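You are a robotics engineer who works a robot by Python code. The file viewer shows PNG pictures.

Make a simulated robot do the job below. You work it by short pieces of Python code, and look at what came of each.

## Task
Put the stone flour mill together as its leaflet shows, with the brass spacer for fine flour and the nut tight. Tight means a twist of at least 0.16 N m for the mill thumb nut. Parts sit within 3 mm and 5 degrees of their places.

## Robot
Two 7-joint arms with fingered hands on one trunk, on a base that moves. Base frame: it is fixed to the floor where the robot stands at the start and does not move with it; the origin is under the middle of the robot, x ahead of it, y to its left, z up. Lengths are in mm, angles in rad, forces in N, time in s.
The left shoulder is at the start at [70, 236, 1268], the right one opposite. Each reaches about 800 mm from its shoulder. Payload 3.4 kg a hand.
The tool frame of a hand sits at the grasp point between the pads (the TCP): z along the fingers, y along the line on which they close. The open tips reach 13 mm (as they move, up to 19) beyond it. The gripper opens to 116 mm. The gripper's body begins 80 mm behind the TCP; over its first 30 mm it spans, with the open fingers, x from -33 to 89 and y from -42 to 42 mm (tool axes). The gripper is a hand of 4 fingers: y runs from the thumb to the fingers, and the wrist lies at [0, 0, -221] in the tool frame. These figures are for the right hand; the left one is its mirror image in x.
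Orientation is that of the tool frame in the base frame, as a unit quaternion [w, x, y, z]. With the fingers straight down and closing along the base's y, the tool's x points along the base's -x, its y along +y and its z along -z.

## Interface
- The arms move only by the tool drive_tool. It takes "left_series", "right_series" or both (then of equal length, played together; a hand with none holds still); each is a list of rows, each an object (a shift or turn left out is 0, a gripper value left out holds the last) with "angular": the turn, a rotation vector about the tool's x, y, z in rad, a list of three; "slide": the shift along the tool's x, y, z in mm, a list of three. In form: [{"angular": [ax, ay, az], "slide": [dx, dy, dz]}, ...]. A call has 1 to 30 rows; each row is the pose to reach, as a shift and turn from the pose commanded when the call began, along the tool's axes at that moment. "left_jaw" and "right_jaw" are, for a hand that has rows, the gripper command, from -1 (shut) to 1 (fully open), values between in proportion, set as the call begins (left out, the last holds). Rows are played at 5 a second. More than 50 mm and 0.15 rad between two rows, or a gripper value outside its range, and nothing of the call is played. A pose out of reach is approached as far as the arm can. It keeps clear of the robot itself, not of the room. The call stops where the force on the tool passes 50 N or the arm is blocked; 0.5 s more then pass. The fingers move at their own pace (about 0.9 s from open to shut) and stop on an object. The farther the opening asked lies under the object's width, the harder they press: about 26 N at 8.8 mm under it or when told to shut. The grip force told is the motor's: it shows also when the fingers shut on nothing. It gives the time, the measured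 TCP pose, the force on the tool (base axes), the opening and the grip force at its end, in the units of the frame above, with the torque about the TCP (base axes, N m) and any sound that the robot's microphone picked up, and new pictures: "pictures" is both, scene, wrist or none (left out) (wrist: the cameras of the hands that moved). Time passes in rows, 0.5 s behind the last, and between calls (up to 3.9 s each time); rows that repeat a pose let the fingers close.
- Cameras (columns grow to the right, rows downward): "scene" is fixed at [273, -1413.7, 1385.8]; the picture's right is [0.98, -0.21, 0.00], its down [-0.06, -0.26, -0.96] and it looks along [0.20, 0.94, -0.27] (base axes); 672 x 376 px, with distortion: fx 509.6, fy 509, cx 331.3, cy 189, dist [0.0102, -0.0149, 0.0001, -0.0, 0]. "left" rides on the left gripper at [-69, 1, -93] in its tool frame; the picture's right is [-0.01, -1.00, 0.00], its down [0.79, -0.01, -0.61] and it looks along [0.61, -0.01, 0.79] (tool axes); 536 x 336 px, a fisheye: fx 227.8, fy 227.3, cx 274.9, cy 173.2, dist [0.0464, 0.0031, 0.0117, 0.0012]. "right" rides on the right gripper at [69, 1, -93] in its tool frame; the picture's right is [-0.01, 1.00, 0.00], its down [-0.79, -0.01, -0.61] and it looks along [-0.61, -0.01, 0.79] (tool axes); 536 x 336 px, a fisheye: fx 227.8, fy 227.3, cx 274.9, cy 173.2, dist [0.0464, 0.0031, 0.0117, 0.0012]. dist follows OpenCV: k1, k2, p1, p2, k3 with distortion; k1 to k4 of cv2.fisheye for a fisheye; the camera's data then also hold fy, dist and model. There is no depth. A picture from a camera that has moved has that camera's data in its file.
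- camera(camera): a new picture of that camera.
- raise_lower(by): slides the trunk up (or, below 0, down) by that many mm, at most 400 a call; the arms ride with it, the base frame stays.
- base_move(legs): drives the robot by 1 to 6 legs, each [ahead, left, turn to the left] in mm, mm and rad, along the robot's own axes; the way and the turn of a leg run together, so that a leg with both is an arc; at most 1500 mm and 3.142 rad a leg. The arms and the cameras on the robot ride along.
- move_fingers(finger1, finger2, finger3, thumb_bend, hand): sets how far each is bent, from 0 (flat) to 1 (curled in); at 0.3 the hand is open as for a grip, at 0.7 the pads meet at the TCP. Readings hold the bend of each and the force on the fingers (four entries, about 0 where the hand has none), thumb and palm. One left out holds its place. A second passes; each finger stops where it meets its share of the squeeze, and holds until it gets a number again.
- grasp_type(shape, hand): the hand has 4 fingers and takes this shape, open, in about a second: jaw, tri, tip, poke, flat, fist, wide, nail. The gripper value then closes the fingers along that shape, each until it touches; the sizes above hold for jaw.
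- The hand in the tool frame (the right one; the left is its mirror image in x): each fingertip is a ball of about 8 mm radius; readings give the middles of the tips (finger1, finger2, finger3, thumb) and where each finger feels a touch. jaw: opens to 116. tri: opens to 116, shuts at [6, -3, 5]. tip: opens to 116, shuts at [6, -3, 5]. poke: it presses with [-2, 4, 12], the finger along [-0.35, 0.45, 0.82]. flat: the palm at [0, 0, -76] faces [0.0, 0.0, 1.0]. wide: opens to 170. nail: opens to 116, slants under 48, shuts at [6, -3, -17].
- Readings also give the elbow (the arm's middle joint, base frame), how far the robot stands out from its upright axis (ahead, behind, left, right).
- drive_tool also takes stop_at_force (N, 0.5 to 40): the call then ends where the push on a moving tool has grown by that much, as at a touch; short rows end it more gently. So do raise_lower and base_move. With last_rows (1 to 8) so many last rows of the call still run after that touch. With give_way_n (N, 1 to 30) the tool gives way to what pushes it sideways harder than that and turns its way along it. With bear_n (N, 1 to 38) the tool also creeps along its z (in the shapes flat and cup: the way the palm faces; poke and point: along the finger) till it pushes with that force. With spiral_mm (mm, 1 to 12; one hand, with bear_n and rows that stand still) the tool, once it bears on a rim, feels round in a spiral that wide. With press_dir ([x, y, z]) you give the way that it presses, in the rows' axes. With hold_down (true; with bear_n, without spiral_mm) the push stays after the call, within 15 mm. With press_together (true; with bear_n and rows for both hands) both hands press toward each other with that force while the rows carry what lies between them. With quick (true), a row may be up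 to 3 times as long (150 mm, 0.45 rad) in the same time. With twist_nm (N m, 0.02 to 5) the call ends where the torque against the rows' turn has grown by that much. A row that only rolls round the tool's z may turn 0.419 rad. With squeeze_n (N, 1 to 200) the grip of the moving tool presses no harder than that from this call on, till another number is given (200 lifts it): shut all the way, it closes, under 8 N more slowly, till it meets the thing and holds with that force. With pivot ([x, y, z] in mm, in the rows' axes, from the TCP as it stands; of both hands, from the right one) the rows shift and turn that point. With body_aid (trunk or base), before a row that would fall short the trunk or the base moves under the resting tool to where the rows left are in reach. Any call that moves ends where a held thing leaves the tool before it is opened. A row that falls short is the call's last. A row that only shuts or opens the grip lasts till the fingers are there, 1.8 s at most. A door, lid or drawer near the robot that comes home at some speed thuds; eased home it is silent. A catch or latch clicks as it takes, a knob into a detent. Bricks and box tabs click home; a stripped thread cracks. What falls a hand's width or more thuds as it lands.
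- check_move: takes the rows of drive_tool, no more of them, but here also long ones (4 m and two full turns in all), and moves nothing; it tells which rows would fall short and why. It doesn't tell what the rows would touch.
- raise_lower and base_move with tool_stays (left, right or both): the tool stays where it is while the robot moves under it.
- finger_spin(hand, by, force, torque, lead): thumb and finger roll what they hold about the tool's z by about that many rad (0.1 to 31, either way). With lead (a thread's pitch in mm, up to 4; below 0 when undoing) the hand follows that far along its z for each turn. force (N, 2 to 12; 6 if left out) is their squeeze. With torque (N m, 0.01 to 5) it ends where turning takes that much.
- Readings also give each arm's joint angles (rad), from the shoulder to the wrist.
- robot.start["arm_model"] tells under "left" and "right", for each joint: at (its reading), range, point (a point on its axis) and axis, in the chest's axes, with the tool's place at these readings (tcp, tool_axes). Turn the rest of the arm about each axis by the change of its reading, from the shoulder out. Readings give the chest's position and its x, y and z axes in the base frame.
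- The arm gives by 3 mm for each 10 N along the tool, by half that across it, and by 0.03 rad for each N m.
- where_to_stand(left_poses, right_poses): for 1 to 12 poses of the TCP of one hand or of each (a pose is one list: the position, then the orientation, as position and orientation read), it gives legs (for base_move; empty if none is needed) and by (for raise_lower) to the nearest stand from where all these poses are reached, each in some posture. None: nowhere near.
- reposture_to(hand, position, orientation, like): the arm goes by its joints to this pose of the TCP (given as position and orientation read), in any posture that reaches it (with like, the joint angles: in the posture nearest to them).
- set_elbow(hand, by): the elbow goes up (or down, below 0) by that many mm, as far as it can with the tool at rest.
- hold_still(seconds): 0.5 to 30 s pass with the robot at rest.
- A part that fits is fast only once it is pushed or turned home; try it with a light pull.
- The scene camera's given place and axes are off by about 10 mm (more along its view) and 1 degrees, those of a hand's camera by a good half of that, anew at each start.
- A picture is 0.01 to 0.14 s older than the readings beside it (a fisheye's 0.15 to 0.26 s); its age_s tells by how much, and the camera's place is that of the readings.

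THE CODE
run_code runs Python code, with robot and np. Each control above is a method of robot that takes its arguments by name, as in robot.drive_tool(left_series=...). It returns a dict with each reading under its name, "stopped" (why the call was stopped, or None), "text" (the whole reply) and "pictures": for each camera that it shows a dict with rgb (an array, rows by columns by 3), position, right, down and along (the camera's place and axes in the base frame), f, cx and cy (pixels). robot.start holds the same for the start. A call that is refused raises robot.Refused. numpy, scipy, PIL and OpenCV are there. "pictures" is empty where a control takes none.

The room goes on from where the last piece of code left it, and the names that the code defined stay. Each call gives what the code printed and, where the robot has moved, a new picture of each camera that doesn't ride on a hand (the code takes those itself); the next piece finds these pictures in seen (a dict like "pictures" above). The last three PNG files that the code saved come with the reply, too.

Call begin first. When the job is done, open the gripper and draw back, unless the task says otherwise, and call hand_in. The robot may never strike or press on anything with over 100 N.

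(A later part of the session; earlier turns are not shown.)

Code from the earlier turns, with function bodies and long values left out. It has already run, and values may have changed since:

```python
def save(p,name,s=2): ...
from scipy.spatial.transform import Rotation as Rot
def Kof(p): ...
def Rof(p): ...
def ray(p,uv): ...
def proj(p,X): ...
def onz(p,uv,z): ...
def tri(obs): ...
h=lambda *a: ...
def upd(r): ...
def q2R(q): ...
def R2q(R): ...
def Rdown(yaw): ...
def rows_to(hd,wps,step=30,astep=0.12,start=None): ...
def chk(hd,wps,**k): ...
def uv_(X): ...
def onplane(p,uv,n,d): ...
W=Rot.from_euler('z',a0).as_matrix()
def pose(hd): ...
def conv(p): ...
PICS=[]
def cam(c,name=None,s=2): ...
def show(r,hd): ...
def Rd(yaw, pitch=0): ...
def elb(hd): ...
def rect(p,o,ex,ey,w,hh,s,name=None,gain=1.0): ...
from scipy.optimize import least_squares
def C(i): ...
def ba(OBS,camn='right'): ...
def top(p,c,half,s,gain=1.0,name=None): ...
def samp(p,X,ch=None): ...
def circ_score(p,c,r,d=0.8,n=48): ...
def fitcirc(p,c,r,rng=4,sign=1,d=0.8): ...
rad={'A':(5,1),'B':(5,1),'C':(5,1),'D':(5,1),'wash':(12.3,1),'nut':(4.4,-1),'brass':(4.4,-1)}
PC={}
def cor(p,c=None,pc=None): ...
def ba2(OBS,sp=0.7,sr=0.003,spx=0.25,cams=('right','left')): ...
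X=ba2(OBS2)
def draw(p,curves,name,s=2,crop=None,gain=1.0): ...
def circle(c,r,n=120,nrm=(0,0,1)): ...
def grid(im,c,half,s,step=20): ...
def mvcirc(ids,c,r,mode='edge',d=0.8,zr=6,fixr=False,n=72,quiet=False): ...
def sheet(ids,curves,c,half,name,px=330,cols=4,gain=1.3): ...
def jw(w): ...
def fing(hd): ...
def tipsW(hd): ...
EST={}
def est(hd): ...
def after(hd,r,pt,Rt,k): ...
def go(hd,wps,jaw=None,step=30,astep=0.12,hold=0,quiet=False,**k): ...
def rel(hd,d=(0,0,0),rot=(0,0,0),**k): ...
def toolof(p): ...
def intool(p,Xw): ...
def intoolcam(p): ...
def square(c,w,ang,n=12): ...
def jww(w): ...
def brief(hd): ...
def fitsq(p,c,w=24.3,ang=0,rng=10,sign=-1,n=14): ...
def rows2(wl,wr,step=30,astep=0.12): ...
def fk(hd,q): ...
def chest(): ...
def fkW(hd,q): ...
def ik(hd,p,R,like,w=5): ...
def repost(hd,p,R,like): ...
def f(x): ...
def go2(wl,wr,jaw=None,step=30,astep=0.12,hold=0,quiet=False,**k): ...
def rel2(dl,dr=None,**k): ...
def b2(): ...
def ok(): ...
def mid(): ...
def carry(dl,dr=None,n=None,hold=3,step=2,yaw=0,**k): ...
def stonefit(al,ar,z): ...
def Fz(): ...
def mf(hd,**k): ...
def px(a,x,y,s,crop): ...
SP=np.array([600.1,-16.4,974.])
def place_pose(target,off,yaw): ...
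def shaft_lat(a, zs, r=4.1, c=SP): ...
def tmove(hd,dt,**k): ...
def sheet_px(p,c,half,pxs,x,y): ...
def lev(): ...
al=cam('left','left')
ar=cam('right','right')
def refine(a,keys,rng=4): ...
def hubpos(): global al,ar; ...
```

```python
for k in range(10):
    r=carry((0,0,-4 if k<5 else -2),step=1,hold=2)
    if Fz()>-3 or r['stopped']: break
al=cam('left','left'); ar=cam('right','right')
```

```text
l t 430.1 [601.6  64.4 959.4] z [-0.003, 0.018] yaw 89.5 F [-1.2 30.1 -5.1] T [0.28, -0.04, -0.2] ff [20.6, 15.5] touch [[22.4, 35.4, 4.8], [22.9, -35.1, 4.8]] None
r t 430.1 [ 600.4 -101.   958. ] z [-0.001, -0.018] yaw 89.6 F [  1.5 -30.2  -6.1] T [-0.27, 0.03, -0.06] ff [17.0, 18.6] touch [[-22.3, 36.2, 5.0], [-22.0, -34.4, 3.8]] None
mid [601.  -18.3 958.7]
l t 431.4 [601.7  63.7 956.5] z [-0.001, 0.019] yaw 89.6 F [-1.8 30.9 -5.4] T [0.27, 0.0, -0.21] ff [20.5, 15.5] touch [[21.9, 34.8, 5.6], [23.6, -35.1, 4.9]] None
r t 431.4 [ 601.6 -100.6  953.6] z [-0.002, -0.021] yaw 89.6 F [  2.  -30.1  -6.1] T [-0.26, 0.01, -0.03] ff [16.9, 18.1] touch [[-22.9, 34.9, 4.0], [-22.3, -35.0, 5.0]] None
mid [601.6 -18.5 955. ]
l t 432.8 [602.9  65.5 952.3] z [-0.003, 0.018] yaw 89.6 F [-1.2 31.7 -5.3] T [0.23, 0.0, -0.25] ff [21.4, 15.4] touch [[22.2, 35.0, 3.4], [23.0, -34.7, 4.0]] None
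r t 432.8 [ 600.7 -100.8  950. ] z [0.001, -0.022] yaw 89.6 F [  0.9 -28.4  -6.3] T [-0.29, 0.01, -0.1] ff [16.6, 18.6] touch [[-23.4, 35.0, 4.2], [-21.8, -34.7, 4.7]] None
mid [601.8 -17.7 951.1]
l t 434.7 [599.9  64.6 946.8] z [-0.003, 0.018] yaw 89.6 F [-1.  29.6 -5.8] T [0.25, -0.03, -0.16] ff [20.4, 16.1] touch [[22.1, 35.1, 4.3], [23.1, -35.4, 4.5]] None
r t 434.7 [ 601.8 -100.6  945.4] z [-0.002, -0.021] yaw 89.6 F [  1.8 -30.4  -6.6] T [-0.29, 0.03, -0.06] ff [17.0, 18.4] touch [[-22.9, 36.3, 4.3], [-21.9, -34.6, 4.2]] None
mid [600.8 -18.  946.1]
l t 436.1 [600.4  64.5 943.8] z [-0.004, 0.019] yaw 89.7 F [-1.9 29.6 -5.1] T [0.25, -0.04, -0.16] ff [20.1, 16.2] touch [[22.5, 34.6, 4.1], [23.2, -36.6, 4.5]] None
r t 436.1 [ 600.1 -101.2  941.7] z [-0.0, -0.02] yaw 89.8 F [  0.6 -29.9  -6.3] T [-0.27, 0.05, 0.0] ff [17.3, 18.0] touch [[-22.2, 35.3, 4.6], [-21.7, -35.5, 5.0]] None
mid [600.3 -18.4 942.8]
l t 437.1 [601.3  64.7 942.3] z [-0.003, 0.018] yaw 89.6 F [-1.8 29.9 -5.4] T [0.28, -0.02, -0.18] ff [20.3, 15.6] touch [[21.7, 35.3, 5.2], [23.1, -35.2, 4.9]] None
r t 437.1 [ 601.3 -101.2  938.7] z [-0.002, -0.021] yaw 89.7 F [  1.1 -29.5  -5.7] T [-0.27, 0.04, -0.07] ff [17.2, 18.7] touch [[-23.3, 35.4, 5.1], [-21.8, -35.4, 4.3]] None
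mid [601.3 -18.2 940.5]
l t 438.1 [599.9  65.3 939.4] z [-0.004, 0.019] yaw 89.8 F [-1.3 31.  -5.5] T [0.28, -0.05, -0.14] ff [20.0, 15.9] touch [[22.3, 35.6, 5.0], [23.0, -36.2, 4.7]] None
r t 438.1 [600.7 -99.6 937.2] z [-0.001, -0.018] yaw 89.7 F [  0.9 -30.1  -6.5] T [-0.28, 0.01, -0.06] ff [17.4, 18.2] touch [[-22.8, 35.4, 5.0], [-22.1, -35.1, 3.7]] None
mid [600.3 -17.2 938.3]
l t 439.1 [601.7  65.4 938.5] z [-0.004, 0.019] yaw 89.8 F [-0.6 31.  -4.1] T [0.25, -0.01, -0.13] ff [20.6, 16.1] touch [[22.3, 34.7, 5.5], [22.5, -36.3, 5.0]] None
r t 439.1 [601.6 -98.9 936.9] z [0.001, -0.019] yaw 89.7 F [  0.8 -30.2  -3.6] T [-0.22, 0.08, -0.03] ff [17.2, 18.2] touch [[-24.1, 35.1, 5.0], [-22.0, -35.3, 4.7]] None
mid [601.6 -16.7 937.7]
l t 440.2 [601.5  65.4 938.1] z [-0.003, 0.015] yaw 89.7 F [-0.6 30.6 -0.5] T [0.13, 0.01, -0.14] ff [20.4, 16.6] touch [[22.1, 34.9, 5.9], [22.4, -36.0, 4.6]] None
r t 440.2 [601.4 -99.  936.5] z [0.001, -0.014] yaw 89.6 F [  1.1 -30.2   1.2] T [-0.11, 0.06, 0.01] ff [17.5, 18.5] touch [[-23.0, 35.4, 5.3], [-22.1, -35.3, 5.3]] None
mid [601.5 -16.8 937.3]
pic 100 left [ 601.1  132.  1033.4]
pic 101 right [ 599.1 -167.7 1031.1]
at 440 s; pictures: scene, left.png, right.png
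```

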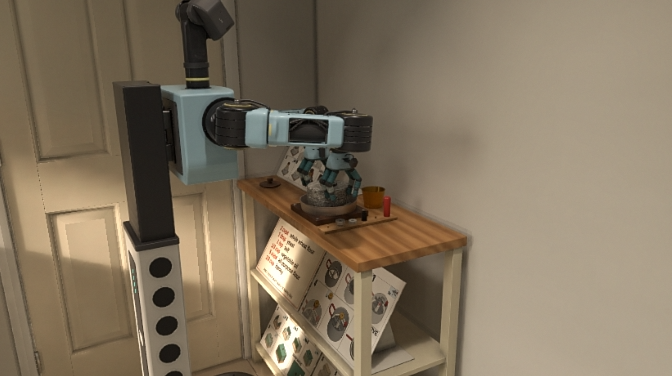

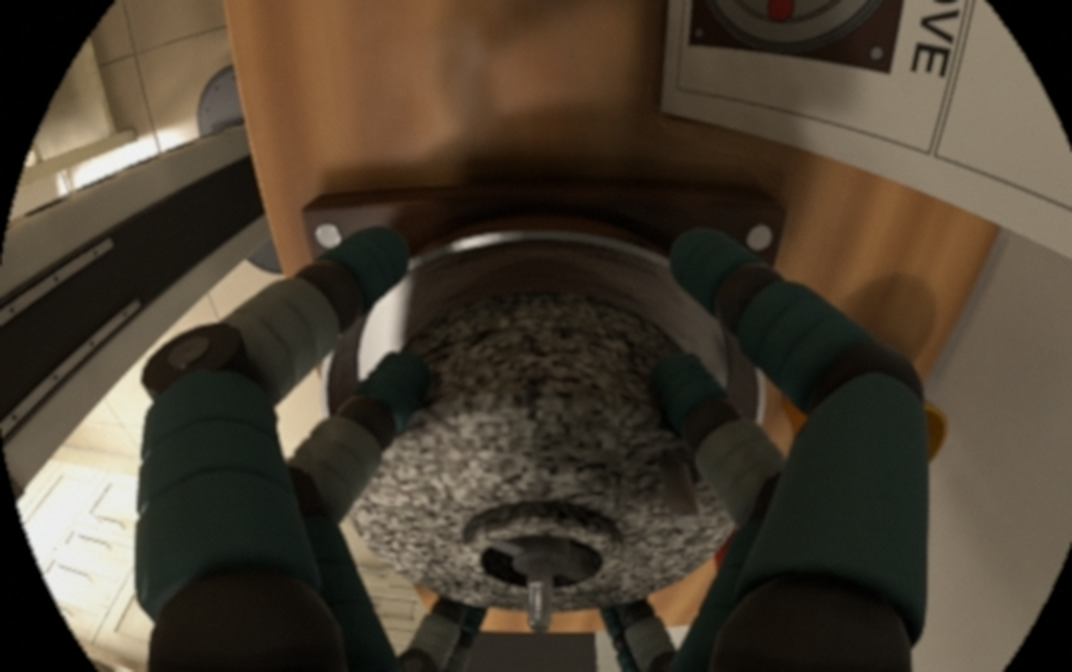

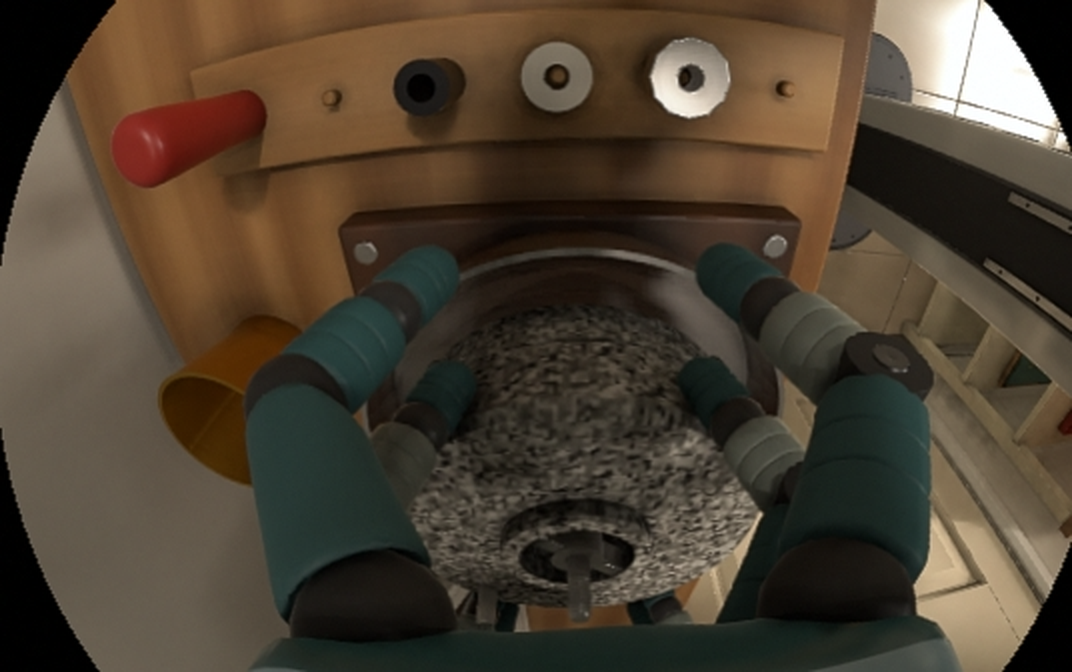

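```python
NB=dict(bear_n=None,press_together=None,pivot=None)
r=carry((0,20,1),(0,-20,1),step=2,**NB)
r=carry((0,0,40),step=8,hold=1,**NB)
go2(([600,90,1030],Rd(90)),([600,-120,1030],Rd(90)),quiet=True)
go('left',[([560,200,1090],Rd(90))],jaw=1,quiet=True)
r=upd(robot.base_move(legs=[[0,-36,-0.01]])); EST.clear()
xy=r['robot x, y, heading']; print(W.T@np.array([xy[0],xy[1],0]),xy[2],r['stands out'],r['stopped'])
go('left',[([560,240,1090],Rd(90))],quiet=True)
V=[]
go('right',[([590,-30,1010],Rd(110))],jaw=1,hold=2); V.append(cam('right'))
go('right',[([600,-20,1010],Rd(180))],hold=2); V.append(cam('right'))
go('right',[([590,-17,1010],Rd(250))],hold=2); V.append(cam('right'))
ps=[cor(v) for v in V]; print([v['id'] for v in V])
eye=mvcirc(ps,[600.1,-16.3,954],20.2,'dark',0.8,zr=1)
def pinat(deg,z): return np.array([600.1+57.3*np.cos(np.radians(deg)),-16.3+57.3*np.sin(np.radians(deg)),z])
sheet(ps,[circle(eye[:3],20.2,50),circle([600.1,-16.3,944],70),circle(pinat(50,962),4,20),circle(SP,3,20)],eye[:3],90,'s1',500,3,1.2);
```

```text
l t 443.5 [600.1  76.1 939.7] z [0.001, -0.002] yaw 89.7 F [-0.6  0.5 -0.1] T [-0.04, 0.01, -0.02] ff [0.0, 0.1] touch [] None
r t 443.5 [ 599.6 -111.1  937.6] z [0.004, 0.001] yaw 90.0 F [ 0.1 -0.8 -0.6] T [0.02, 0.03, -0.02] ff [0.1, 0.0] touch [] None
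mid [599.8 -17.5 938.7]
l t 445.0 [601.7  77.9 978.4] z [-0.001, 0.002] yaw 89.7 F [ 0.7 -0.6  0.3] T [-0.01, 0.0, 0.01] ff [0.0, 0.1] touch [] None
r t 445.0 [ 600.6 -112.3  977.8] z [0.004, 0.001] yaw 90.0 F [-0.1  0.   0.2] T [0.05, 0.03, -0.01] ff [0.0, 0.1] touch [] None
mid [601.1 -17.2 978.1]
[145.9 -79.6   0. ] 0.296 [520.0, 263.0, 529.0, 417.0] None
right t 453.3 stop: None pos [ 591.9  -30.7 1011.1] z [-0.004, -0.002, -1.0] yaw 110.2 F [0.  0.8 0.4] T [-0.02, 0.03, 0.04] w 116.0 ff 0.1 J [1.6, 0.12, -1.51, 1.46, -1.55, 1.64, 0.98]
   > right joints allow a turn about the tool's z of: [2.094, -3.84]
right t 456.1 stop: None pos [ 599.4  -20.5 1007.8] z [-0.005, -0.003, -1.0] yaw -180.0 F [ 0.6  0.2 -0.1] T [0.02, -0.02, 0.0] w 116.0 ff 0.1 J [1.6, 0.08, -1.51, 1.38, -1.56, 1.64, -0.26]
   > right joints allow a turn about the tool's z of: [3.316, -2.618]
right t 458.9 stop: None pos [ 589.5  -18.9 1010. ] z [0.004, -0.0, -1.0] yaw -109.9 F [-0.7  0.2 -0.5] T [0.02, 0.02, 0.01] w 116.0 ff 0.0 J [1.6, 0.09, -1.51, 1.43, -1.56, 1.64, -1.45]
   > right joints allow a turn about the tool's z of: [4.363, -1.396]
[102, 103, 104]
circ [600.6 -17.7 954.6  20.7] -0.766
at 459 s; pictures: scene, s1.png
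```

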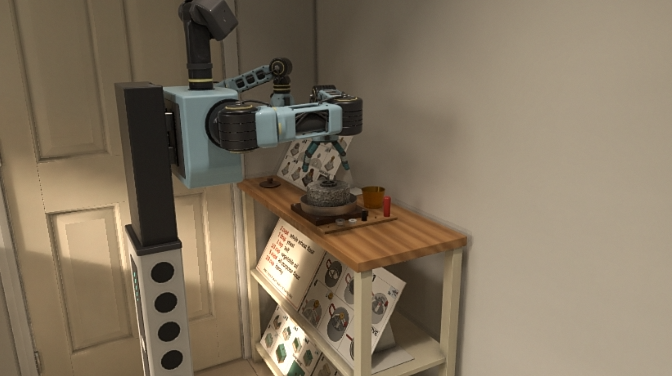

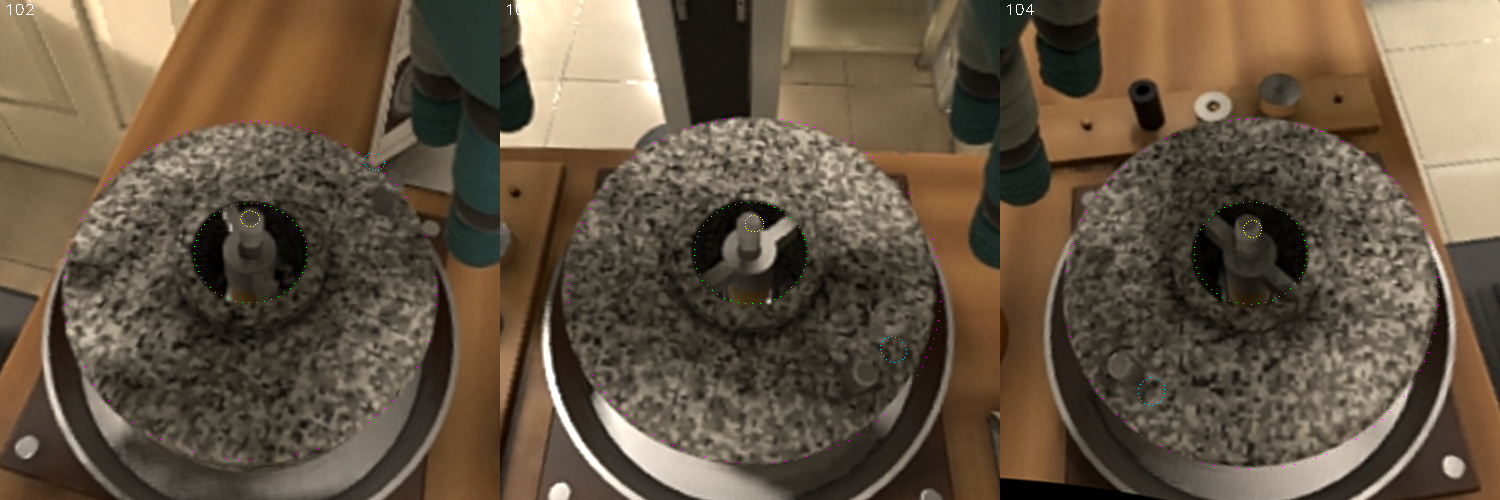

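```python
pin=tri([(p,sheet_px(p,eye[:3],90,500,*xy)) for p,xy in zip(ps[1:],[(364,375),(120,366)])]); print(pin); pa=np.degrees(np.arctan2(pin[0][1]+17,pin[0][0]-600.3)); print(pa)
r=upd(robot.grasp_type(shape='wide',hand='right'))
go('right',[([600.3,-17,985],Rd(180+pa))],jaw=jww(160),hold=2,quiet=True)
go('right',[([600.3,-17,934],Rd(180+pa))],step=7,stop_at_force=5)
r=rel('right',(0,0,0),jaw=jww(139),hold=5,quiet=True); brief('right')
r=go('right',[([600.3,-17,934.5],Rd(90))],astep=0.085,hold=2); brief('right')
r=rel('right',(0,0,0),jaw=jww(160),hold=5,quiet=True)
r=rel('right',(0,0,60),step=12,hold=2)
a=cam('right'); p=cor(a)
draw(p,[circle([600.1,-16.3,954.6],20.2,50),circle([600.1,-16.3,944],70),circle(pinat(-90,962),4,20)],'d',2,None,1.2);
```

```text
(array([645.6,  18.4, 961.9]), [1.0, 1.0])
38.041425432355915
right t 463.8 stop: None pos [601.2 -17.6 932.8] z [0.002, 0.0, -1.0] yaw -142.0 F [0.2 0.6 0.7] T [-0.03, -0.01, 0.03] w 158.8 ff 0.1 J [1.48, 0.06, -1.61, 1.36, -1.66, 1.51, -0.93]
   > right joints allow a turn about the tool's z of: [4.014, -1.92]
t 466.0 z 934.4 F [ 0.7 -0.7  1.9] T [-0.03, 0.02, 0.0] w 141.2 ff [4.1, 3.6, 3.5, 0.0, 3.3, 0.0] tips [[76.0, -1.8], [75.6, -1.5], [-76.6, -2.1], [-75.6, -1.9]] touch [[66.7, -8.6], [66.1, -7.9], [-66.7, -8.6], [-67.4, -9.4]] None
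right t 472.4 stop: None pos [600.8 -17.9 934.4] z [-0.002, -0.001, -1.0] yaw 90.0 F [ 0.3 -1.3  2.1] T [-0.02, -0.03, 0.04] w 141.1 ff 7.8 J [1.44, 0.06, -1.56, 1.36, -1.7, 1.55, 1.3]
   > right joints allow a turn about the tool's z of: [1.745, -4.189]
t 472.4 z 934.4 F [ 0.3 -1.3  2.1] T [-0.02, -0.03, 0.04] w 141.1 ff [1.0, 0.4, 0.5, 0.0, 1.4, 0.0] tips [[76.0, -1.8], [77.1, -2.0], [-78.0, -2.7], [-77.0, -1.6]] touch [[67.2, -9.3], [66.9, -9.0], [-67.2, -9.2], [-68.0, -9.0]] None
right t 476.5 stop: None pos [601.5 -17.2 996.1] z [-0.002, -0.001, -1.0] yaw 90.0 F [-0.5 -0.   0.2] T [-0.02, -0.01, 0.06] w 161.8 ff 0.0 J [1.54, 0.06, -1.48, 1.37, -1.62, 1.65, 1.3]
   > right joints allow a turn about the tool's z of: [1.745, -4.189]
at 476 s; pictures: scene, d.png
```

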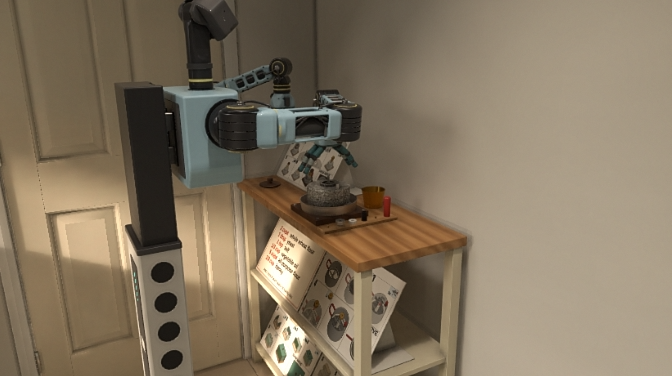

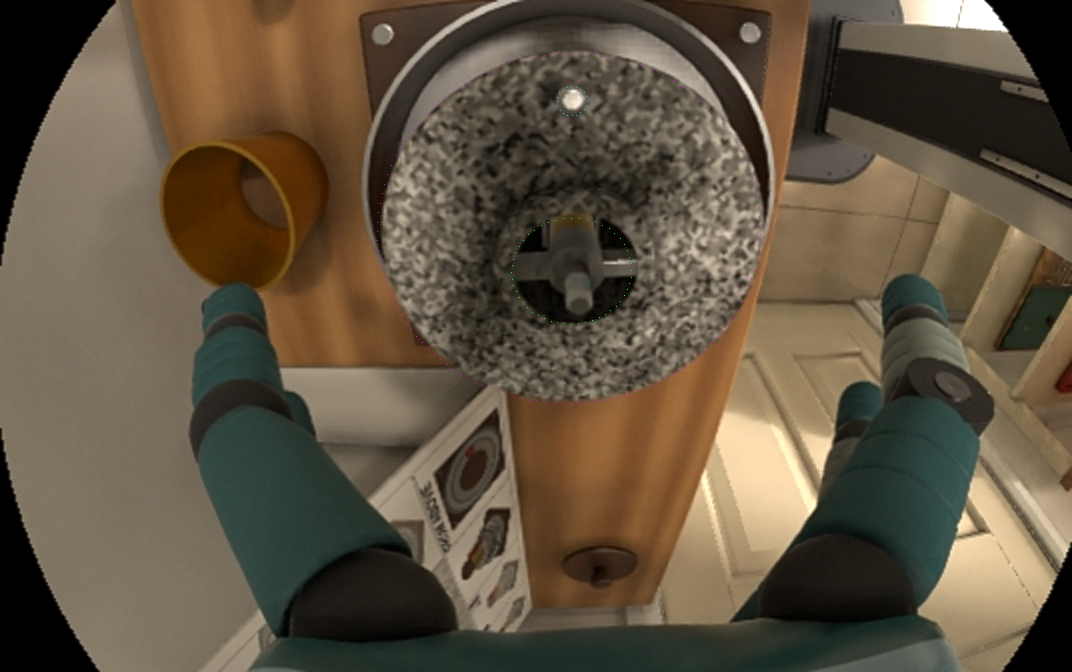

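```python
def fjoints(i,pts,s=2,crop=(0,0)):
    q=intoolcam(PICS[i]); out=[]
    for x,y in pts:
        Xp=onplane(q,px(None,x,y,s,crop),np.array([1.,0,0]),19); out.append(np.round(Xp*[1,-1,-1],1).tolist())
    return out
print('open60',fjoints(46,[(433,272),(395,308),(285,385),(375,610),(725,268),(768,300),(888,365),(838,590)]))
print('open13',fjoints(75,[(535,272),(485,300),(360,372),(375,605),(650,265),(692,298),(820,350),(830,590)]))
print('tray',fjoints(20,[(493,270),(445,305),(330,380),(370,605),(665,270),(715,305),(848,355),(832,590)]))
ids=[25,26,28,29,75,48,58]
ids=[25,26,28,29,75,58]
cur=[circle([604.2,-161.5,868],12.2,40),circle([604.2,-161.5,859],12.2,40),circle([559.9,-162.8,874],14,40),circle([559.9,-162.8,859],14,40),circle([649,-163,887],9,30)]
sheet([C(i) for i in ids],cur,[590,-162,865],55,'s1',500,3,1.4);
```

```text
open60 [[19.0, -37.3, 7.2], [19.0, -42.6, -10.0], [19.0, -58.5, -36.7], [19.0, -27.5, -77.5], [19.0, 38.6, 6.9], [19.0, 44.3, -9.1], [19.0, 63.1, -34.3], [19.0, 29.3, -77.4]]
open13 [[19.0, -10.8, 5.2], [19.0, -21.7, -7.8], [19.0, -43.2, -32.8], [19.0, -27.6, -76.8], [19.0, 18.6, 8.3], [19.0, 25.5, -8.3], [19.0, 48.6, -28.7], [19.0, 28.2, -77.2]]
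tray [[19.0, -21.5, 6.9], [19.0, -30.7, -9.4], [19.0, -48.9, -35.1], [19.0, -28.3, -76.9], [19.0, 21.9, 5.5], [19.0, 30.1, -11.4], [19.0, 54.7, -30.6], [19.0, 28.5, -77.3]]
at 476 s; pictures: s1.png
```

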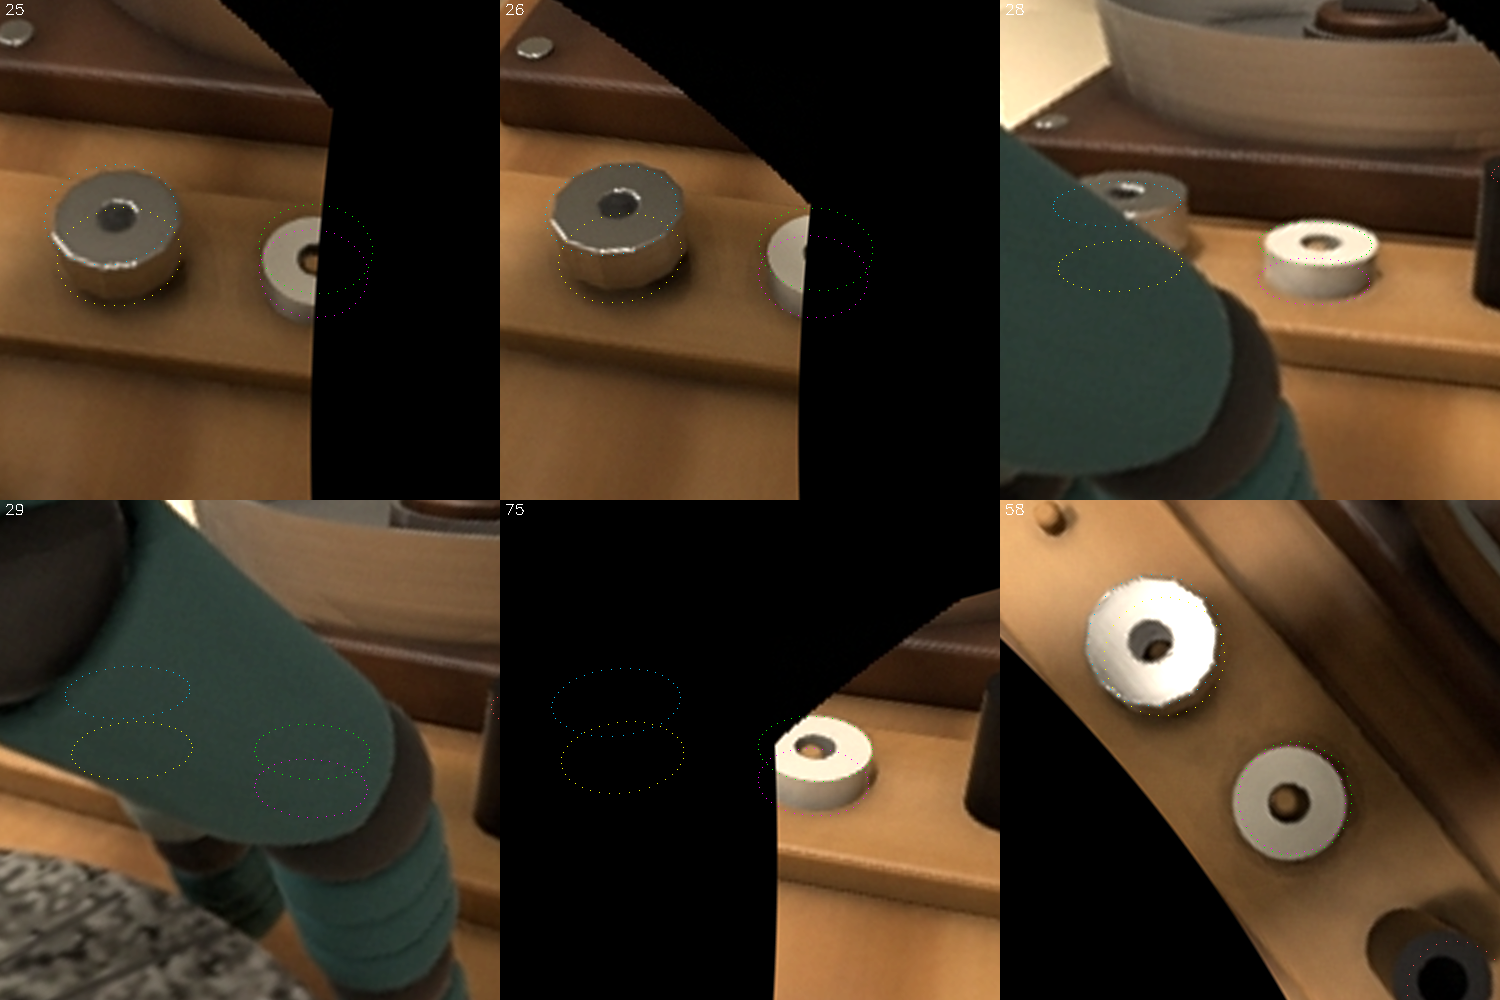

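```python
def fchain(y0):
    ys=[7,15,22,38,66]
    dip=(np.interp(y0,ys,[17,23.5,30.5,43.5,66]),np.interp(y0,ys,[-7,-8,-10,-9.5,-12]))
    pip=(np.interp(y0,ys,[41,46,52,61,68]),np.interp(y0,ys,[-30,-31,-33,-35.5,-42]))
    nodes=[(y0,5,8),(dip[0],dip[1],8.5),(pip[0],pip[1],13),(28,-77,13)]; out=[]
    for a_,b_ in zip(nodes[:-1],nodes[1:]):
        for s in np.linspace(0,1,5)[:-1]: out.append(np.array(a_)*(1-s)+np.array(b_)*s)
    return np.array(out+[nodes[-1]])
def hand_spheres(yp,ym,hd='right'):
    out=[]
    for x,y0 in((19,yp),(-19,ym)):
        c=fchain(y0)
        for sg in(1,-1): out.append(np.c_[np.full(len(c),x),sg*c[:,0],c[:,1],c[:,2]])
    body=[(x,y,-100,22) for x in(-12,12) for y in(-21,0,21)]+[(x*(1 if hd=='right' else -1),y,-100,22) for x in(45,69) for y in(-15,15)]
    return np.vstack(out+[np.array(body,float)])
def sd_cyl(Pw,c,r,z0,z1,r1=None):
    rr=np.hypot(Pw[:,0]-c[0],Pw[:,1]-c[1]); rad_=r if r1 is None else np.interp(Pw[:,2],[z0,z1],[r,r1])
    dr=rr-rad_; dz=np.maximum(Pw[:,2]-z1,z0-Pw[:,2]); return np.minimum(np.maximum(dr,dz),0)+np.hypot(np.maximum(dr,0),np.maximum(dz,0))
def sd_box(Pw,lo,hi):
    d=np.maximum(np.array(lo)-Pw,Pw-np.array(hi)); return np.minimum(d.max(1),0)+np.linalg.norm(np.maximum(d,0),axis=1)
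OBST={'tray':lambda P_:sd_cyl(P_,(600.1,-16.5),88,868,898.5,95.5),'stones':lambda P_:sd_cyl(P_,(600.1,-16.5),70,889,946),'pin':lambda P_:sd_cyl(P_,(600,-74),4,940,963),
'board':lambda P_:sd_box(P_,(504,-112,849),(696,80,868.5)),'nut':lambda P_:sd_cyl(P_,(559.9,-162.8),14.3,859,873.5),'black':lambda P_:sd_cyl(P_,(649,-163),9,859,890),
'handle':lambda P_:sd_cyl(P_,(733,-164),12,859,921),'wash':lambda P_:sd_cyl(P_,(604.2,-161.5),12.2,859,868),'peg0':lambda P_:sd_cyl(P_,(517,-163),3,859,867)}
def clear(t,R,states,skip=(),hd='right'):
    out={}
    for yp,ym in states:
        S_=hand_spheres(yp,ym,hd); Pw=t+S_[:,:3]@R.T
        for k,f in OBST.items():
            if k in skip: continue
            out[k]=min(out.get(k,1e9),float((f(Pw)-S_[:,3]).min()))
    k=min(out,key=out.get); return out[k],k
def Rt_(yaw,tilt): return Rd(yaw)@Rot.from_euler('y',tilt,degrees=True).as_matrix()
res=[]
for pair in(19,-19):
  for yaw in range(20,290,10):
    for tl in(0,10,20,30,40):
        R=Rt_(yaw,-tl if pair>0 else tl); t=np.array([604.2,-161.5,867])-R@np.array([pair,0,5.])
        assert (R@np.array([-2*pair,0,0]))[2]>-1e-6
        st=[(23,23),(18,7) if pair>0 else (7,18)]
        c,k=clear(t,R,st,skip=('wash',)); res.append((round(c,1),k,pair,yaw,tl))
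for tl in(0,10,20,30,40): print(tl,sorted([x for x in res if x[4]==tl],reverse=True)[:6])
```

```text
0 [(-2.2, 'black', -19, 110, 0), (-4.3, 'nut', 19, 240, 0), (-4.3, 'nut', -19, 60, 0), (-4.3, 'black', -19, 120, 0), (-4.7, 'black', 19, 250, 0), (-4.7, 'black', -19, 70, 0)]
10 [(-2.7, 'black', 19, 240, 10), (-2.7, 'black', -19, 60, 10), (-2.9, 'nut', -19, 110, 10), (-3.5, 'tray', 19, 70, 10), (-3.5, 'tray', -19, 250, 10), (-5.0, 'nut', -19, 100, 10)]
20 [(-2.6, 'tray', -19, 50, 20), (-3.1, 'black', 19, 60, 20), (-3.1, 'black', -19, 240, 20), (-3.3, 'nut', 19, 70, 20), (-3.3, 'nut', -19, 250, 20), (-3.8, 'nut', -19, 110, 20)]
30 [(-0.3, 'tray', 19, 140, 30), (-0.4, 'tray', 19, 160, 30), (-1.1, 'tray', 19, 150, 30), (-2.2, 'nut', 19, 60, 30), (-2.2, 'nut', -19, 240, 30), (-2.6, 'black', 19, 130, 30)]
40 [(3.9, 'tray', 19, 150, 40), (0.9, 'black', 19, 140, 40), (-2.8, 'handle', 19, 160, 40), (-2.8, 'black', 19, 20, 40), (-2.8, 'black', -19, 200, 40), (-4.0, 'nut', 19, 60, 40)]
at 476 s; pictures: none, as the robot has not moved
```

```python
def search(c,y_open,y_hold,skip,tilts=(0,10,20,30,40,50),rolls=(0,),n=4,yaws=range(0,360,5)):
    res=[]
    for pair in(19,-19):
      for yaw in yaws:
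        for tl in tilts:
          for ro in rolls:
            R=Rd(yaw)@Rot.from_euler('x',ro,degrees=True).as_matrix()@Rot.from_euler('y',-tl if pair>0 else tl,degrees=True).as_matrix(); t=np.array(c)-R@np.array([pair,0,5.])
            st=[(y_open,y_open),(y_hold,7) if pair>0 else (7,y_hold)]
            cl,k=clear(t,R,st,skip=skip); res.append((round(cl,1),k,pair,yaw,tl,ro))
    for tl in tilts: print(tl,sorted([x for x in res if x[4]==tl],reverse=True)[:n])
print('nut'); search([559.9,-162.8,868],25,20,('nut',))
print('washer, nut gone'); search([604.2,-161.5,867],23,18,('wash','nut'))
print('washer, nut there'); search([604.2,-161.5,867],22.5,18,('wash',),tilts=(35,40,45,50,60))
```

```text
nut
0 [(5.8, 'wash', 19, 240, 0, 0), (5.8, 'wash', -19, 60, 0, 0), (5.2, 'peg0', 19, 235, 0, 0), (5.2, 'peg0', -19, 55, 0, 0)]
10 [(7.2, 'peg0', -19, 55, 10, 0), (5.2, 'wash', -19, 60, 10, 0), (4.1, 'peg0', -19, 50, 10, 0), (3.5, 'wash', 19, 300, 10, 0)]
20 [(8.2, 'peg0', -19, 50, 20, 0), (6.7, 'peg0', -19, 45, 20, 0), (6.2, 'wash', -19, 55, 20, 0), (6.1, 'wash', 19, 60, 20, 0)]
30 [(10.4, 'wash', 19, 50, 30, 0), (10.4, 'wash', -19, 230, 30, 0), (10.0, 'tray', 19, 45, 30, 0), (10.0, 'tray', -19, 225, 30, 0)]
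40 [(12.3, 'tray', 19, 45, 40, 0), (12.3, 'tray', -19, 225, 40, 0), (11.6, 'tray', 19, 40, 40, 0), (11.6, 'tray', -19, 220, 40, 0)]
50 [(13.9, 'tray', 19, 35, 50, 0), (13.9, 'tray', -19, 215, 50, 0), (13.6, 'tray', 19, 30, 50, 0), (13.6, 'tray', 19, 25, 50, 0)]
washer, nut gone
0 [(8.1, 'black', 19, 230, 0, 0), (8.1, 'black', -19, 50, 0, 0), (5.5, 'tray', 19, 225, 0, 0), (5.5, 'tray', -19, 45, 0, 0)]
10 [(3.5, 'tray', 19, 230, 10, 0), (3.5, 'tray', -19, 50, 10, 0), (0.5, 'black', 19, 235, 10, 0), (0.5, 'black', -19, 55, 10, 0)]
20 [(2.5, 'black', -19, 105, 20, 0), (2.1, 'black', 19, 70, 20, 0), (2.1, 'black', -19, 250, 20, 0), (0.6, 'black', -19, 110, 20, 0)]
30 [(3.5, 'black', -19, 105, 30, 0), (3.1, 'black', 19, 75, 30, 0), (3.1, 'black', -19, 255, 30, 0), (3.0, 'black', 19, 70, 30, 0)]
40 [(5.0, 'black', 19, 75, 40, 0), (5.0, 'black', -19, 255, 40, 0), (4.6, 'tray', 19, 145, 40, 0), (4.6, 'tray', -19, 325, 40, 0)]
50 [(6.9, 'tray', -19, 340, 50, 0), (6.0, 'black', -19, 335, 50, 0), (5.6, 'black', 19, 75, 50, 0), (5.6, 'black', -19, 255, 50, 0)]
washer, nut there
35 [(2.6, 'black', 19, 140, 35, 0), (2.6, 'black', -19, 320, 35, 0), (2.1, 'tray', 19, 145, 35, 0), (2.1, 'tray', -19, 325, 35, 0)]
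40 [(4.7, 'black', 19, 145, 40, 0), (4.7, 'black', -19, 325, 40, 0), (4.1, 'tray', 19, 150, 40, 0), (4.1, 'tray', -19, 330, 40, 0)]
45 [(5.9, 'tray', -19, 335, 45, 0), (5.6, 'tray', -19, 340, 45, 0), (4.8, 'black', 19, 150, 45, 0), (4.8, 'black', -19, 330, 45, 0)]
50 [(7.0, 'tray', -19, 340, 50, 0), (6.0, 'black', -19, 335, 50, 0), (5.1, 'tray', -19, 345, 50, 0), (3.5, 'handle', 19, 155, 50, 0)]
60 [(7.1, 'nut', 19, 20, 60, 0), (7.1, 'nut', -19, 200, 60, 0), (5.6, 'tray', 19, 15, 60, 0), (5.6, 'tray', -19, 195, 60, 0)]
at 476 s; pictures: none, as the robot has not moved
```

```python
go('right',[([590,-140,1020],Rd(150))],quiet=True)
r=upd(robot.grasp_type(shape='jaw',hand='right'))
NUT=np.array([559.9,-162.8,873.])
go('right',[place_pose(NUT+[0,0,130],[19,0,0],239)],jaw=jw(36),quiet=True)
go('right',[place_pose(NUT+[0,0,22],[19,0,0],239)],step=12,hold=2,stop_at_force=4); fing('right')
a=cam('right'); p=cor(a)
nb=mvcirc([p],NUT,4.4,'dark',0.6,zr=0); no=mvcirc([p],nb[:3],13.8,'edge',0.6,zr=0); print(intool(a,nb[:3]),intool(a,no[:3]))
draw(p,[circle(nb[:3],nb[3],30),circle(no[:3],no[3],50)]+[circle([x[0],x[1],868],8,30) for x in tipsW('right')],'d',3,(100,20,460,280),1.3);
```

```text
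right t 487.8 stop: None pos [ 547.6 -178.   895.2] z [0.003, -0.001, -1.0] yaw -121.1 F [-0.1  0.1 -0.3] T [0.02, -0.02, 0.03] w 35.6 ff 0.1 J [1.32, 0.68, -1.57, 1.98, -1.82, 1.5, -1.29]
   > right joints allow a turn about the tool's z of: [4.363, -1.745]
bend [0.58, 0.58, 0.58, 0.57] ff [0.1, 0.0, 0.0, 0.0, 0.0, 0.0] tips [[19.2, 26.1, 4.4], [-19.4, 26.2, 4.8], [-19.4, -25.7, 5.0], [18.7, -25.9, 4.2]] {}
circ [ 559.7 -163.6  873.     4.6] -0.485
circ [ 559.8 -163.4  873.    14. ] -0.795
[18.9  3.5 22.2] [19.1  3.5 22.2]
at 488 s; pictures: scene, d.png
```

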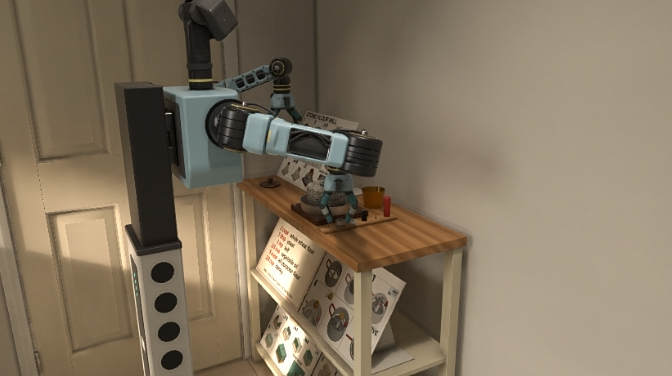

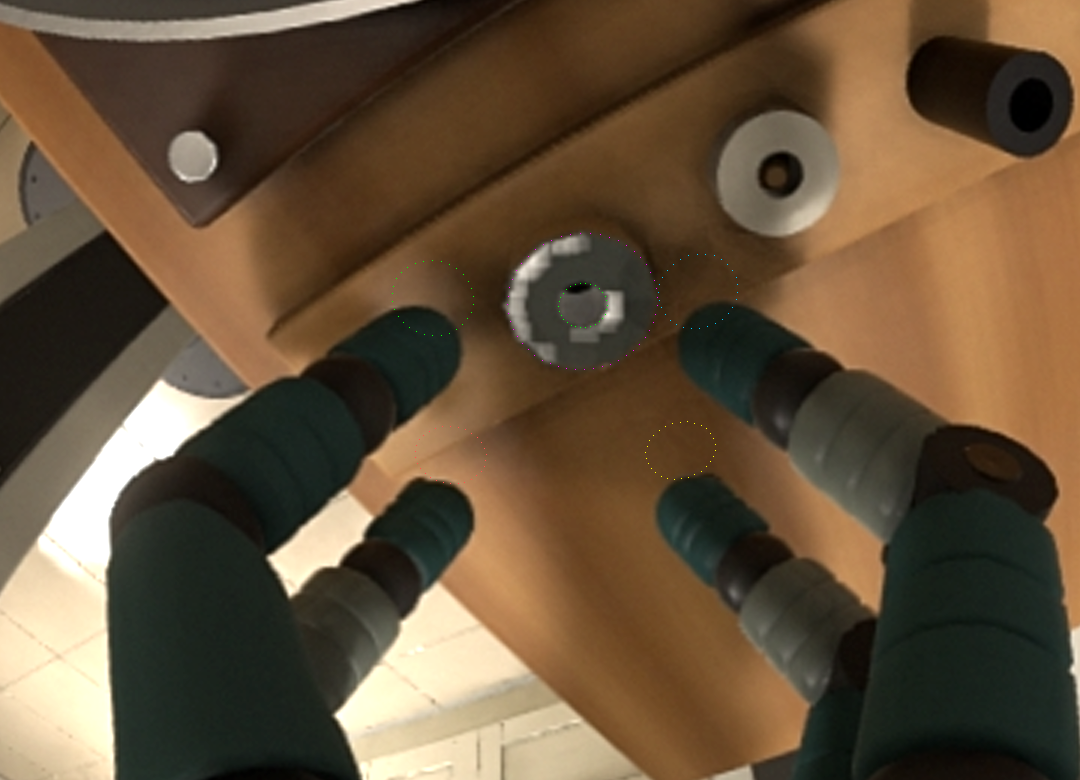

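```python
def center_on(c0,r,mode,tgt=(19,0),tol=0.8,its=4,gain=0.75,hd='right',dz=0):
    global a
    c0=np.array(c0,float)
    for it in range(its+1):
        a=cam(hd); p=cor(a); c=mvcirc([p],c0,r,mode,0.6,zr=0,fixr=True,quiet=True); e=intool(a,c[:3]); err=np.array([e[0]-tgt[0],e[1]-tgt[1],0]); print('in tool',e,'world',c[:3])
        if np.linalg.norm(err)<tol or it==its: break
        tmove(hd,err*gain,hold=2,quiet=True)
    return c[:3],e
c,e=center_on(NUT,14,'edge')
r=rel('right',(0,0,-14),step=3,stop_at_force=3,hold=1)
c,e=center_on(NUT,14,'edge',tol=1.0,its=2)
r=rel('right',(0,0,-13),step=1,stop_at_force=2.5); fing('right')
a=cam('right'); draw(cor(a),[circle(c,14,50)],'d',3,(100,20,460,280),1.3);
```

```text
in tool [19.2  3.5 22.2] world [ 559.8 -163.3  873. ]
in tool [18.9  1.4 21.4] world [ 561.1 -163.9  873. ]
in tool [18.8 -0.2 22.1] world [ 560.5 -165.3  873. ]
right t 490.7 stop: None pos [ 554.  -181.6  880.4] z [0.003, -0.001, -1.0] yaw -121.1 F [ 0.2 -0.1 -0.7] T [-0.02, -0.02, -0.01] w 35.6 ff 0.1 J [1.3, 0.68, -1.59, 1.95, -1.84, 1.47, -1.32]
   > right joints allow a turn about the tool's z of: [4.538, -1.745]
in tool [19.1 -1.9  9. ] world [ 561.4 -163.9  873. ]
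in tool [18.5 -1.   7.7] world [ 560.4 -163.4  873. ]
in tool [17.9 -0.1  8.3] world [ 560.4 -163.9  873. ]
right t 494.7 stop: stopped in row 9 (right hand): the force on the tool changed by as much as was asked; the commanded pose now lies on the row's line, as far along as the tool got pos [ 552.1 -181.2  873.7] z [0.003, -0.001, -1.0] yaw -121.1 F [-0.2  0.2  2. ] T [-0.03, 0.01, 0.01] w 35.8 ff 0.2 J [1.29, 0.68, -1.6, 1.94, -1.86, 1.46, -1.31]
   > right joints allow a turn about the tool's z of: [4.538, -1.745]
   > stopped in row 9 (right hand): the force on the tool changed by as much as was asked; the commanded pose now lies on the row's line, as far along as the tool got
bend [0.58, 0.58, 0.58, 0.57] ff [0.8, 0.1, 0.9, 0.0, 0.1, 0.0] tips [[19.2, 26.1, 4.4], [-19.4, 26.2, 4.8], [-18.9, -25.8, 3.6], [18.7, -25.9, 4.2]] {'right_touch': [[18.1, 27.9, 13.4], None, [-18.6, -27.4, 14.4], None]}
at 495 s; pictures: scene, d.png
```

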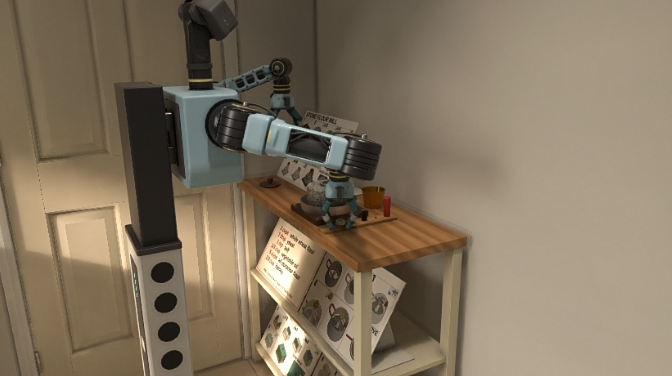

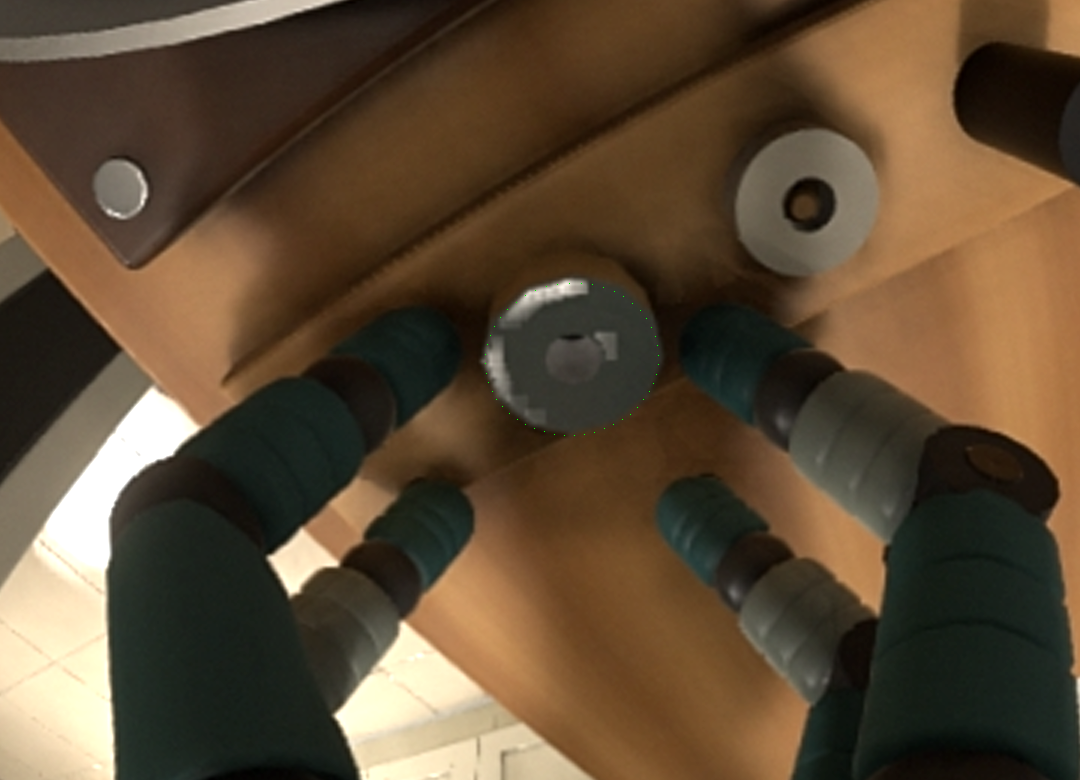

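```python
r=rel('right',(0,0,0.3),jaw=-1,squeeze_n=8,hold=8); fing('right')
r=rel('right',(0,0,14),step=2,hold=1,stop_at_force=5); fing('right')
a=cam('right'); q=intoolcam(a)
no=mvcirc([q],[19,0,0],14,'edge',0.6,zr=1,fixr=True)
draw(q,[circle(no[:3],14,50),circle(no[:3]-[0,0,13],14,50)],'d',5,(200,80,380,220),1.5);
```

```text
right t 498.1 stop: None pos [ 550.2 -179.8  875.5] z [0.003, -0.001, -1.0] yaw -121.1 F [0.6 0.3 0. ] T [-0.04, -0.02, 0.0] w 15.5 ff 5.8 J [1.29, 0.67, -1.6, 1.95, -1.86, 1.46, -1.31]
   > right joints allow a turn about the tool's z of: [4.538, -1.745]
bend [0.62, 0.72, 0.7, 0.61] ff [4.8, 0.0, 0.1, 0.1, 4.4, 0.0] tips [[19.0, 18.9, 4.9], [-19.6, 4.0, 4.0], [-19.3, -8.2, 4.6], [18.1, -19.4, 3.8]] {'right_touch': [[20.6, 13.4, 5.2], None, None, [19.8, -13.3, 3.8]]}
right t 500.1 stop: None pos [ 550.1 -180.8  888. ] z [0.003, -0.001, -1.0] yaw -121.1 F [-0.1 -0.2 -0.4] T [-0.01, -0.01, -0.01] w 15.1 ff 8.0 J [1.31, 0.68, -1.58, 1.96, -1.83, 1.49, -1.3]
   > right joints allow a turn about the tool's z of: [4.538, -1.745]
bend [0.63, 0.72, 0.7, 0.61] ff [7.0, 0.0, 0.0, 0.1, 7.2, 0.0] tips [[18.6, 17.8, 3.9], [-19.0, 3.8, 4.5], [-19.0, -7.2, 4.0], [18.1, -19.4, 3.8]] {'right_touch': [[20.3, 12.5, 3.9], None, None, [19.2, -15.0, 4.2]]}
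circ [21.8  0.4 -0.1 14. ] -0.8
at 500 s; pictures: scene, d.png
```

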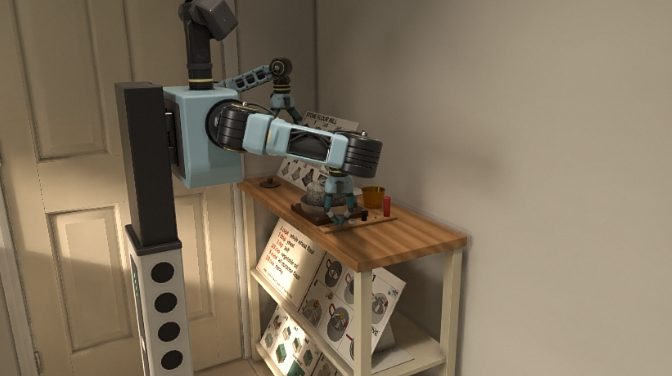

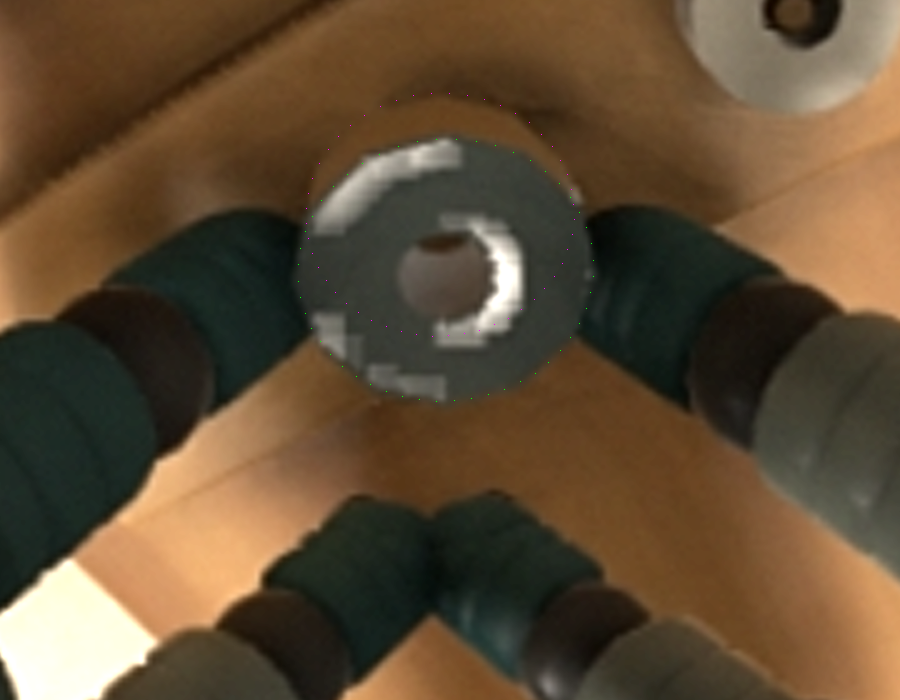

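```python
r=rel('right',(0,0,15),step=5,quiet=True)
go('right',[place_pose([590,-290,900],[21.8,0,0],239)],step=10,quiet=True)
go('right',[place_pose([590,-290,872],[21.8,0,0],239)],step=5,stop_at_force=2.5); fing('right')
r=rel('right',(0,0,-14),step=0.8,stop_at_force=2); fing('right')
r=rel('right',(0,0,0),jaw=jw(42),hold=5,quiet=True)
r=rel('right',(0,0,50),step=8,hold=1,quiet=True)
a=cam('right'); p=cor(a); NUT2=mvcirc([p],[590,-290,863],14,'edge',0.6,zr=0)[:3]
draw(p,[circle(NUT2,14,50)],'d0',3,(100,20,460,280),1.3);
WASH=np.array([604.2,-161.5,868.])
go('right',[place_pose([600,-230,935],[19,0,0],230),place_pose(WASH+[0,0,65],[19,0,0],230)],jaw=jw(32),step=15,quiet=True)
go('right',[place_pose(WASH+[0,0,26],[19,0,0],230)],step=8,hold=2,stop_at_force=3); fing('right')
c,e=center_on(WASH,12.2,'edge')
draw(cor(a),[circle(c,12.2,50)]+[circle([x[0],x[1],868],8,30) for x in tipsW('right')],'d',3,(100,20,460,280),1.3);
```

```text
right t 506.2 stop: None pos [ 578.1 -308.7  873. ] z [0.003, -0.001, -1.0] yaw -121.1 F [ 0.1 -0.9 -0.8] T [-0.0, 0.02, 0.0] w 15.1 ff 8.0 J [1.27, 1.02, -1.56, 1.94, -1.81, 1.4, -1.66]
   > right joints allow a turn about the tool's z of: [4.712, -1.222]
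bend [0.63, 0.72, 0.7, 0.61] ff [6.9, 0.1, 0.0, 0.1, 7.0, 0.1] tips [[18.6, 17.8, 3.9], [-19.0, 3.8, 4.5], [-19.0, -7.2, 4.0], [18.1, -19.4, 3.8]] {'right_touch': [[19.6, 13.8, 4.2], None, None, [19.7, -16.1, 3.5]]}
right t 509.3 stop: stopped in row 13 (right hand): the force on the tool changed by as much as was asked; the commanded pose now lies on the row's line, as far along as the tool got pos [ 576.8 -308.2  865.2] z [0.003, -0.001, -1.0] yaw -121.1 F [ 0.3 -0.4 -1. ] T [0.01, 0.01, 0.02] w 15.1 ff 7.9 J [1.25, 1.01, -1.56, 1.93, -1.83, 1.38, -1.66]
   > right joints allow a turn about the tool's z of: [4.712, -1.222]
   > stopped in row 13 (right hand): the force on the tool changed by as much as was asked; the commanded pose now lies on the row's line, as far along as the tool got
bend [0.63, 0.72, 0.7, 0.61] ff [7.0, 0.1, 0.0, 0.0, 7.0, 0.0] tips [[18.6, 17.8, 3.9], [-19.0, 3.8, 4.5], [-19.0, -7.2, 4.0], [18.1, -19.4, 3.8]] {'right_touch': [[20.0, 12.8, 4.6], None, None, [20.3, -14.1, 3.6]]}
circ [ 586.9 -290.5  863.    13.9] -1.014
right t 518.0 stop: None pos [ 593.2 -175.4  893.4] z [-0.002, -0.001, -1.0] yaw -130.0 F [ 0.1 -0.8  0. ] T [-0.01, 0.02, 0.0] w 31.1 ff 0.0 J [1.31, 0.6, -1.52, 1.78, -1.81, 1.52, -1.26]
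   > right joints allow a turn about the tool's z of: [4.363, -1.745]
bend [0.59, 0.59, 0.59, 0.6] ff [0.0, 0.0, 0.0, 0.0, 0.0, 0.0] tips [[19.3, 23.9, 4.2], [-18.7, 22.7, 4.3], [-19.2, -24.1, 4.3], [18.5, -23.6, 5.4]] {}
in tool [19.5  0.3 25.6] world [ 605.1 -160.7  868. ]
at 518 s; pictures: scene, d0.png, d.png
```

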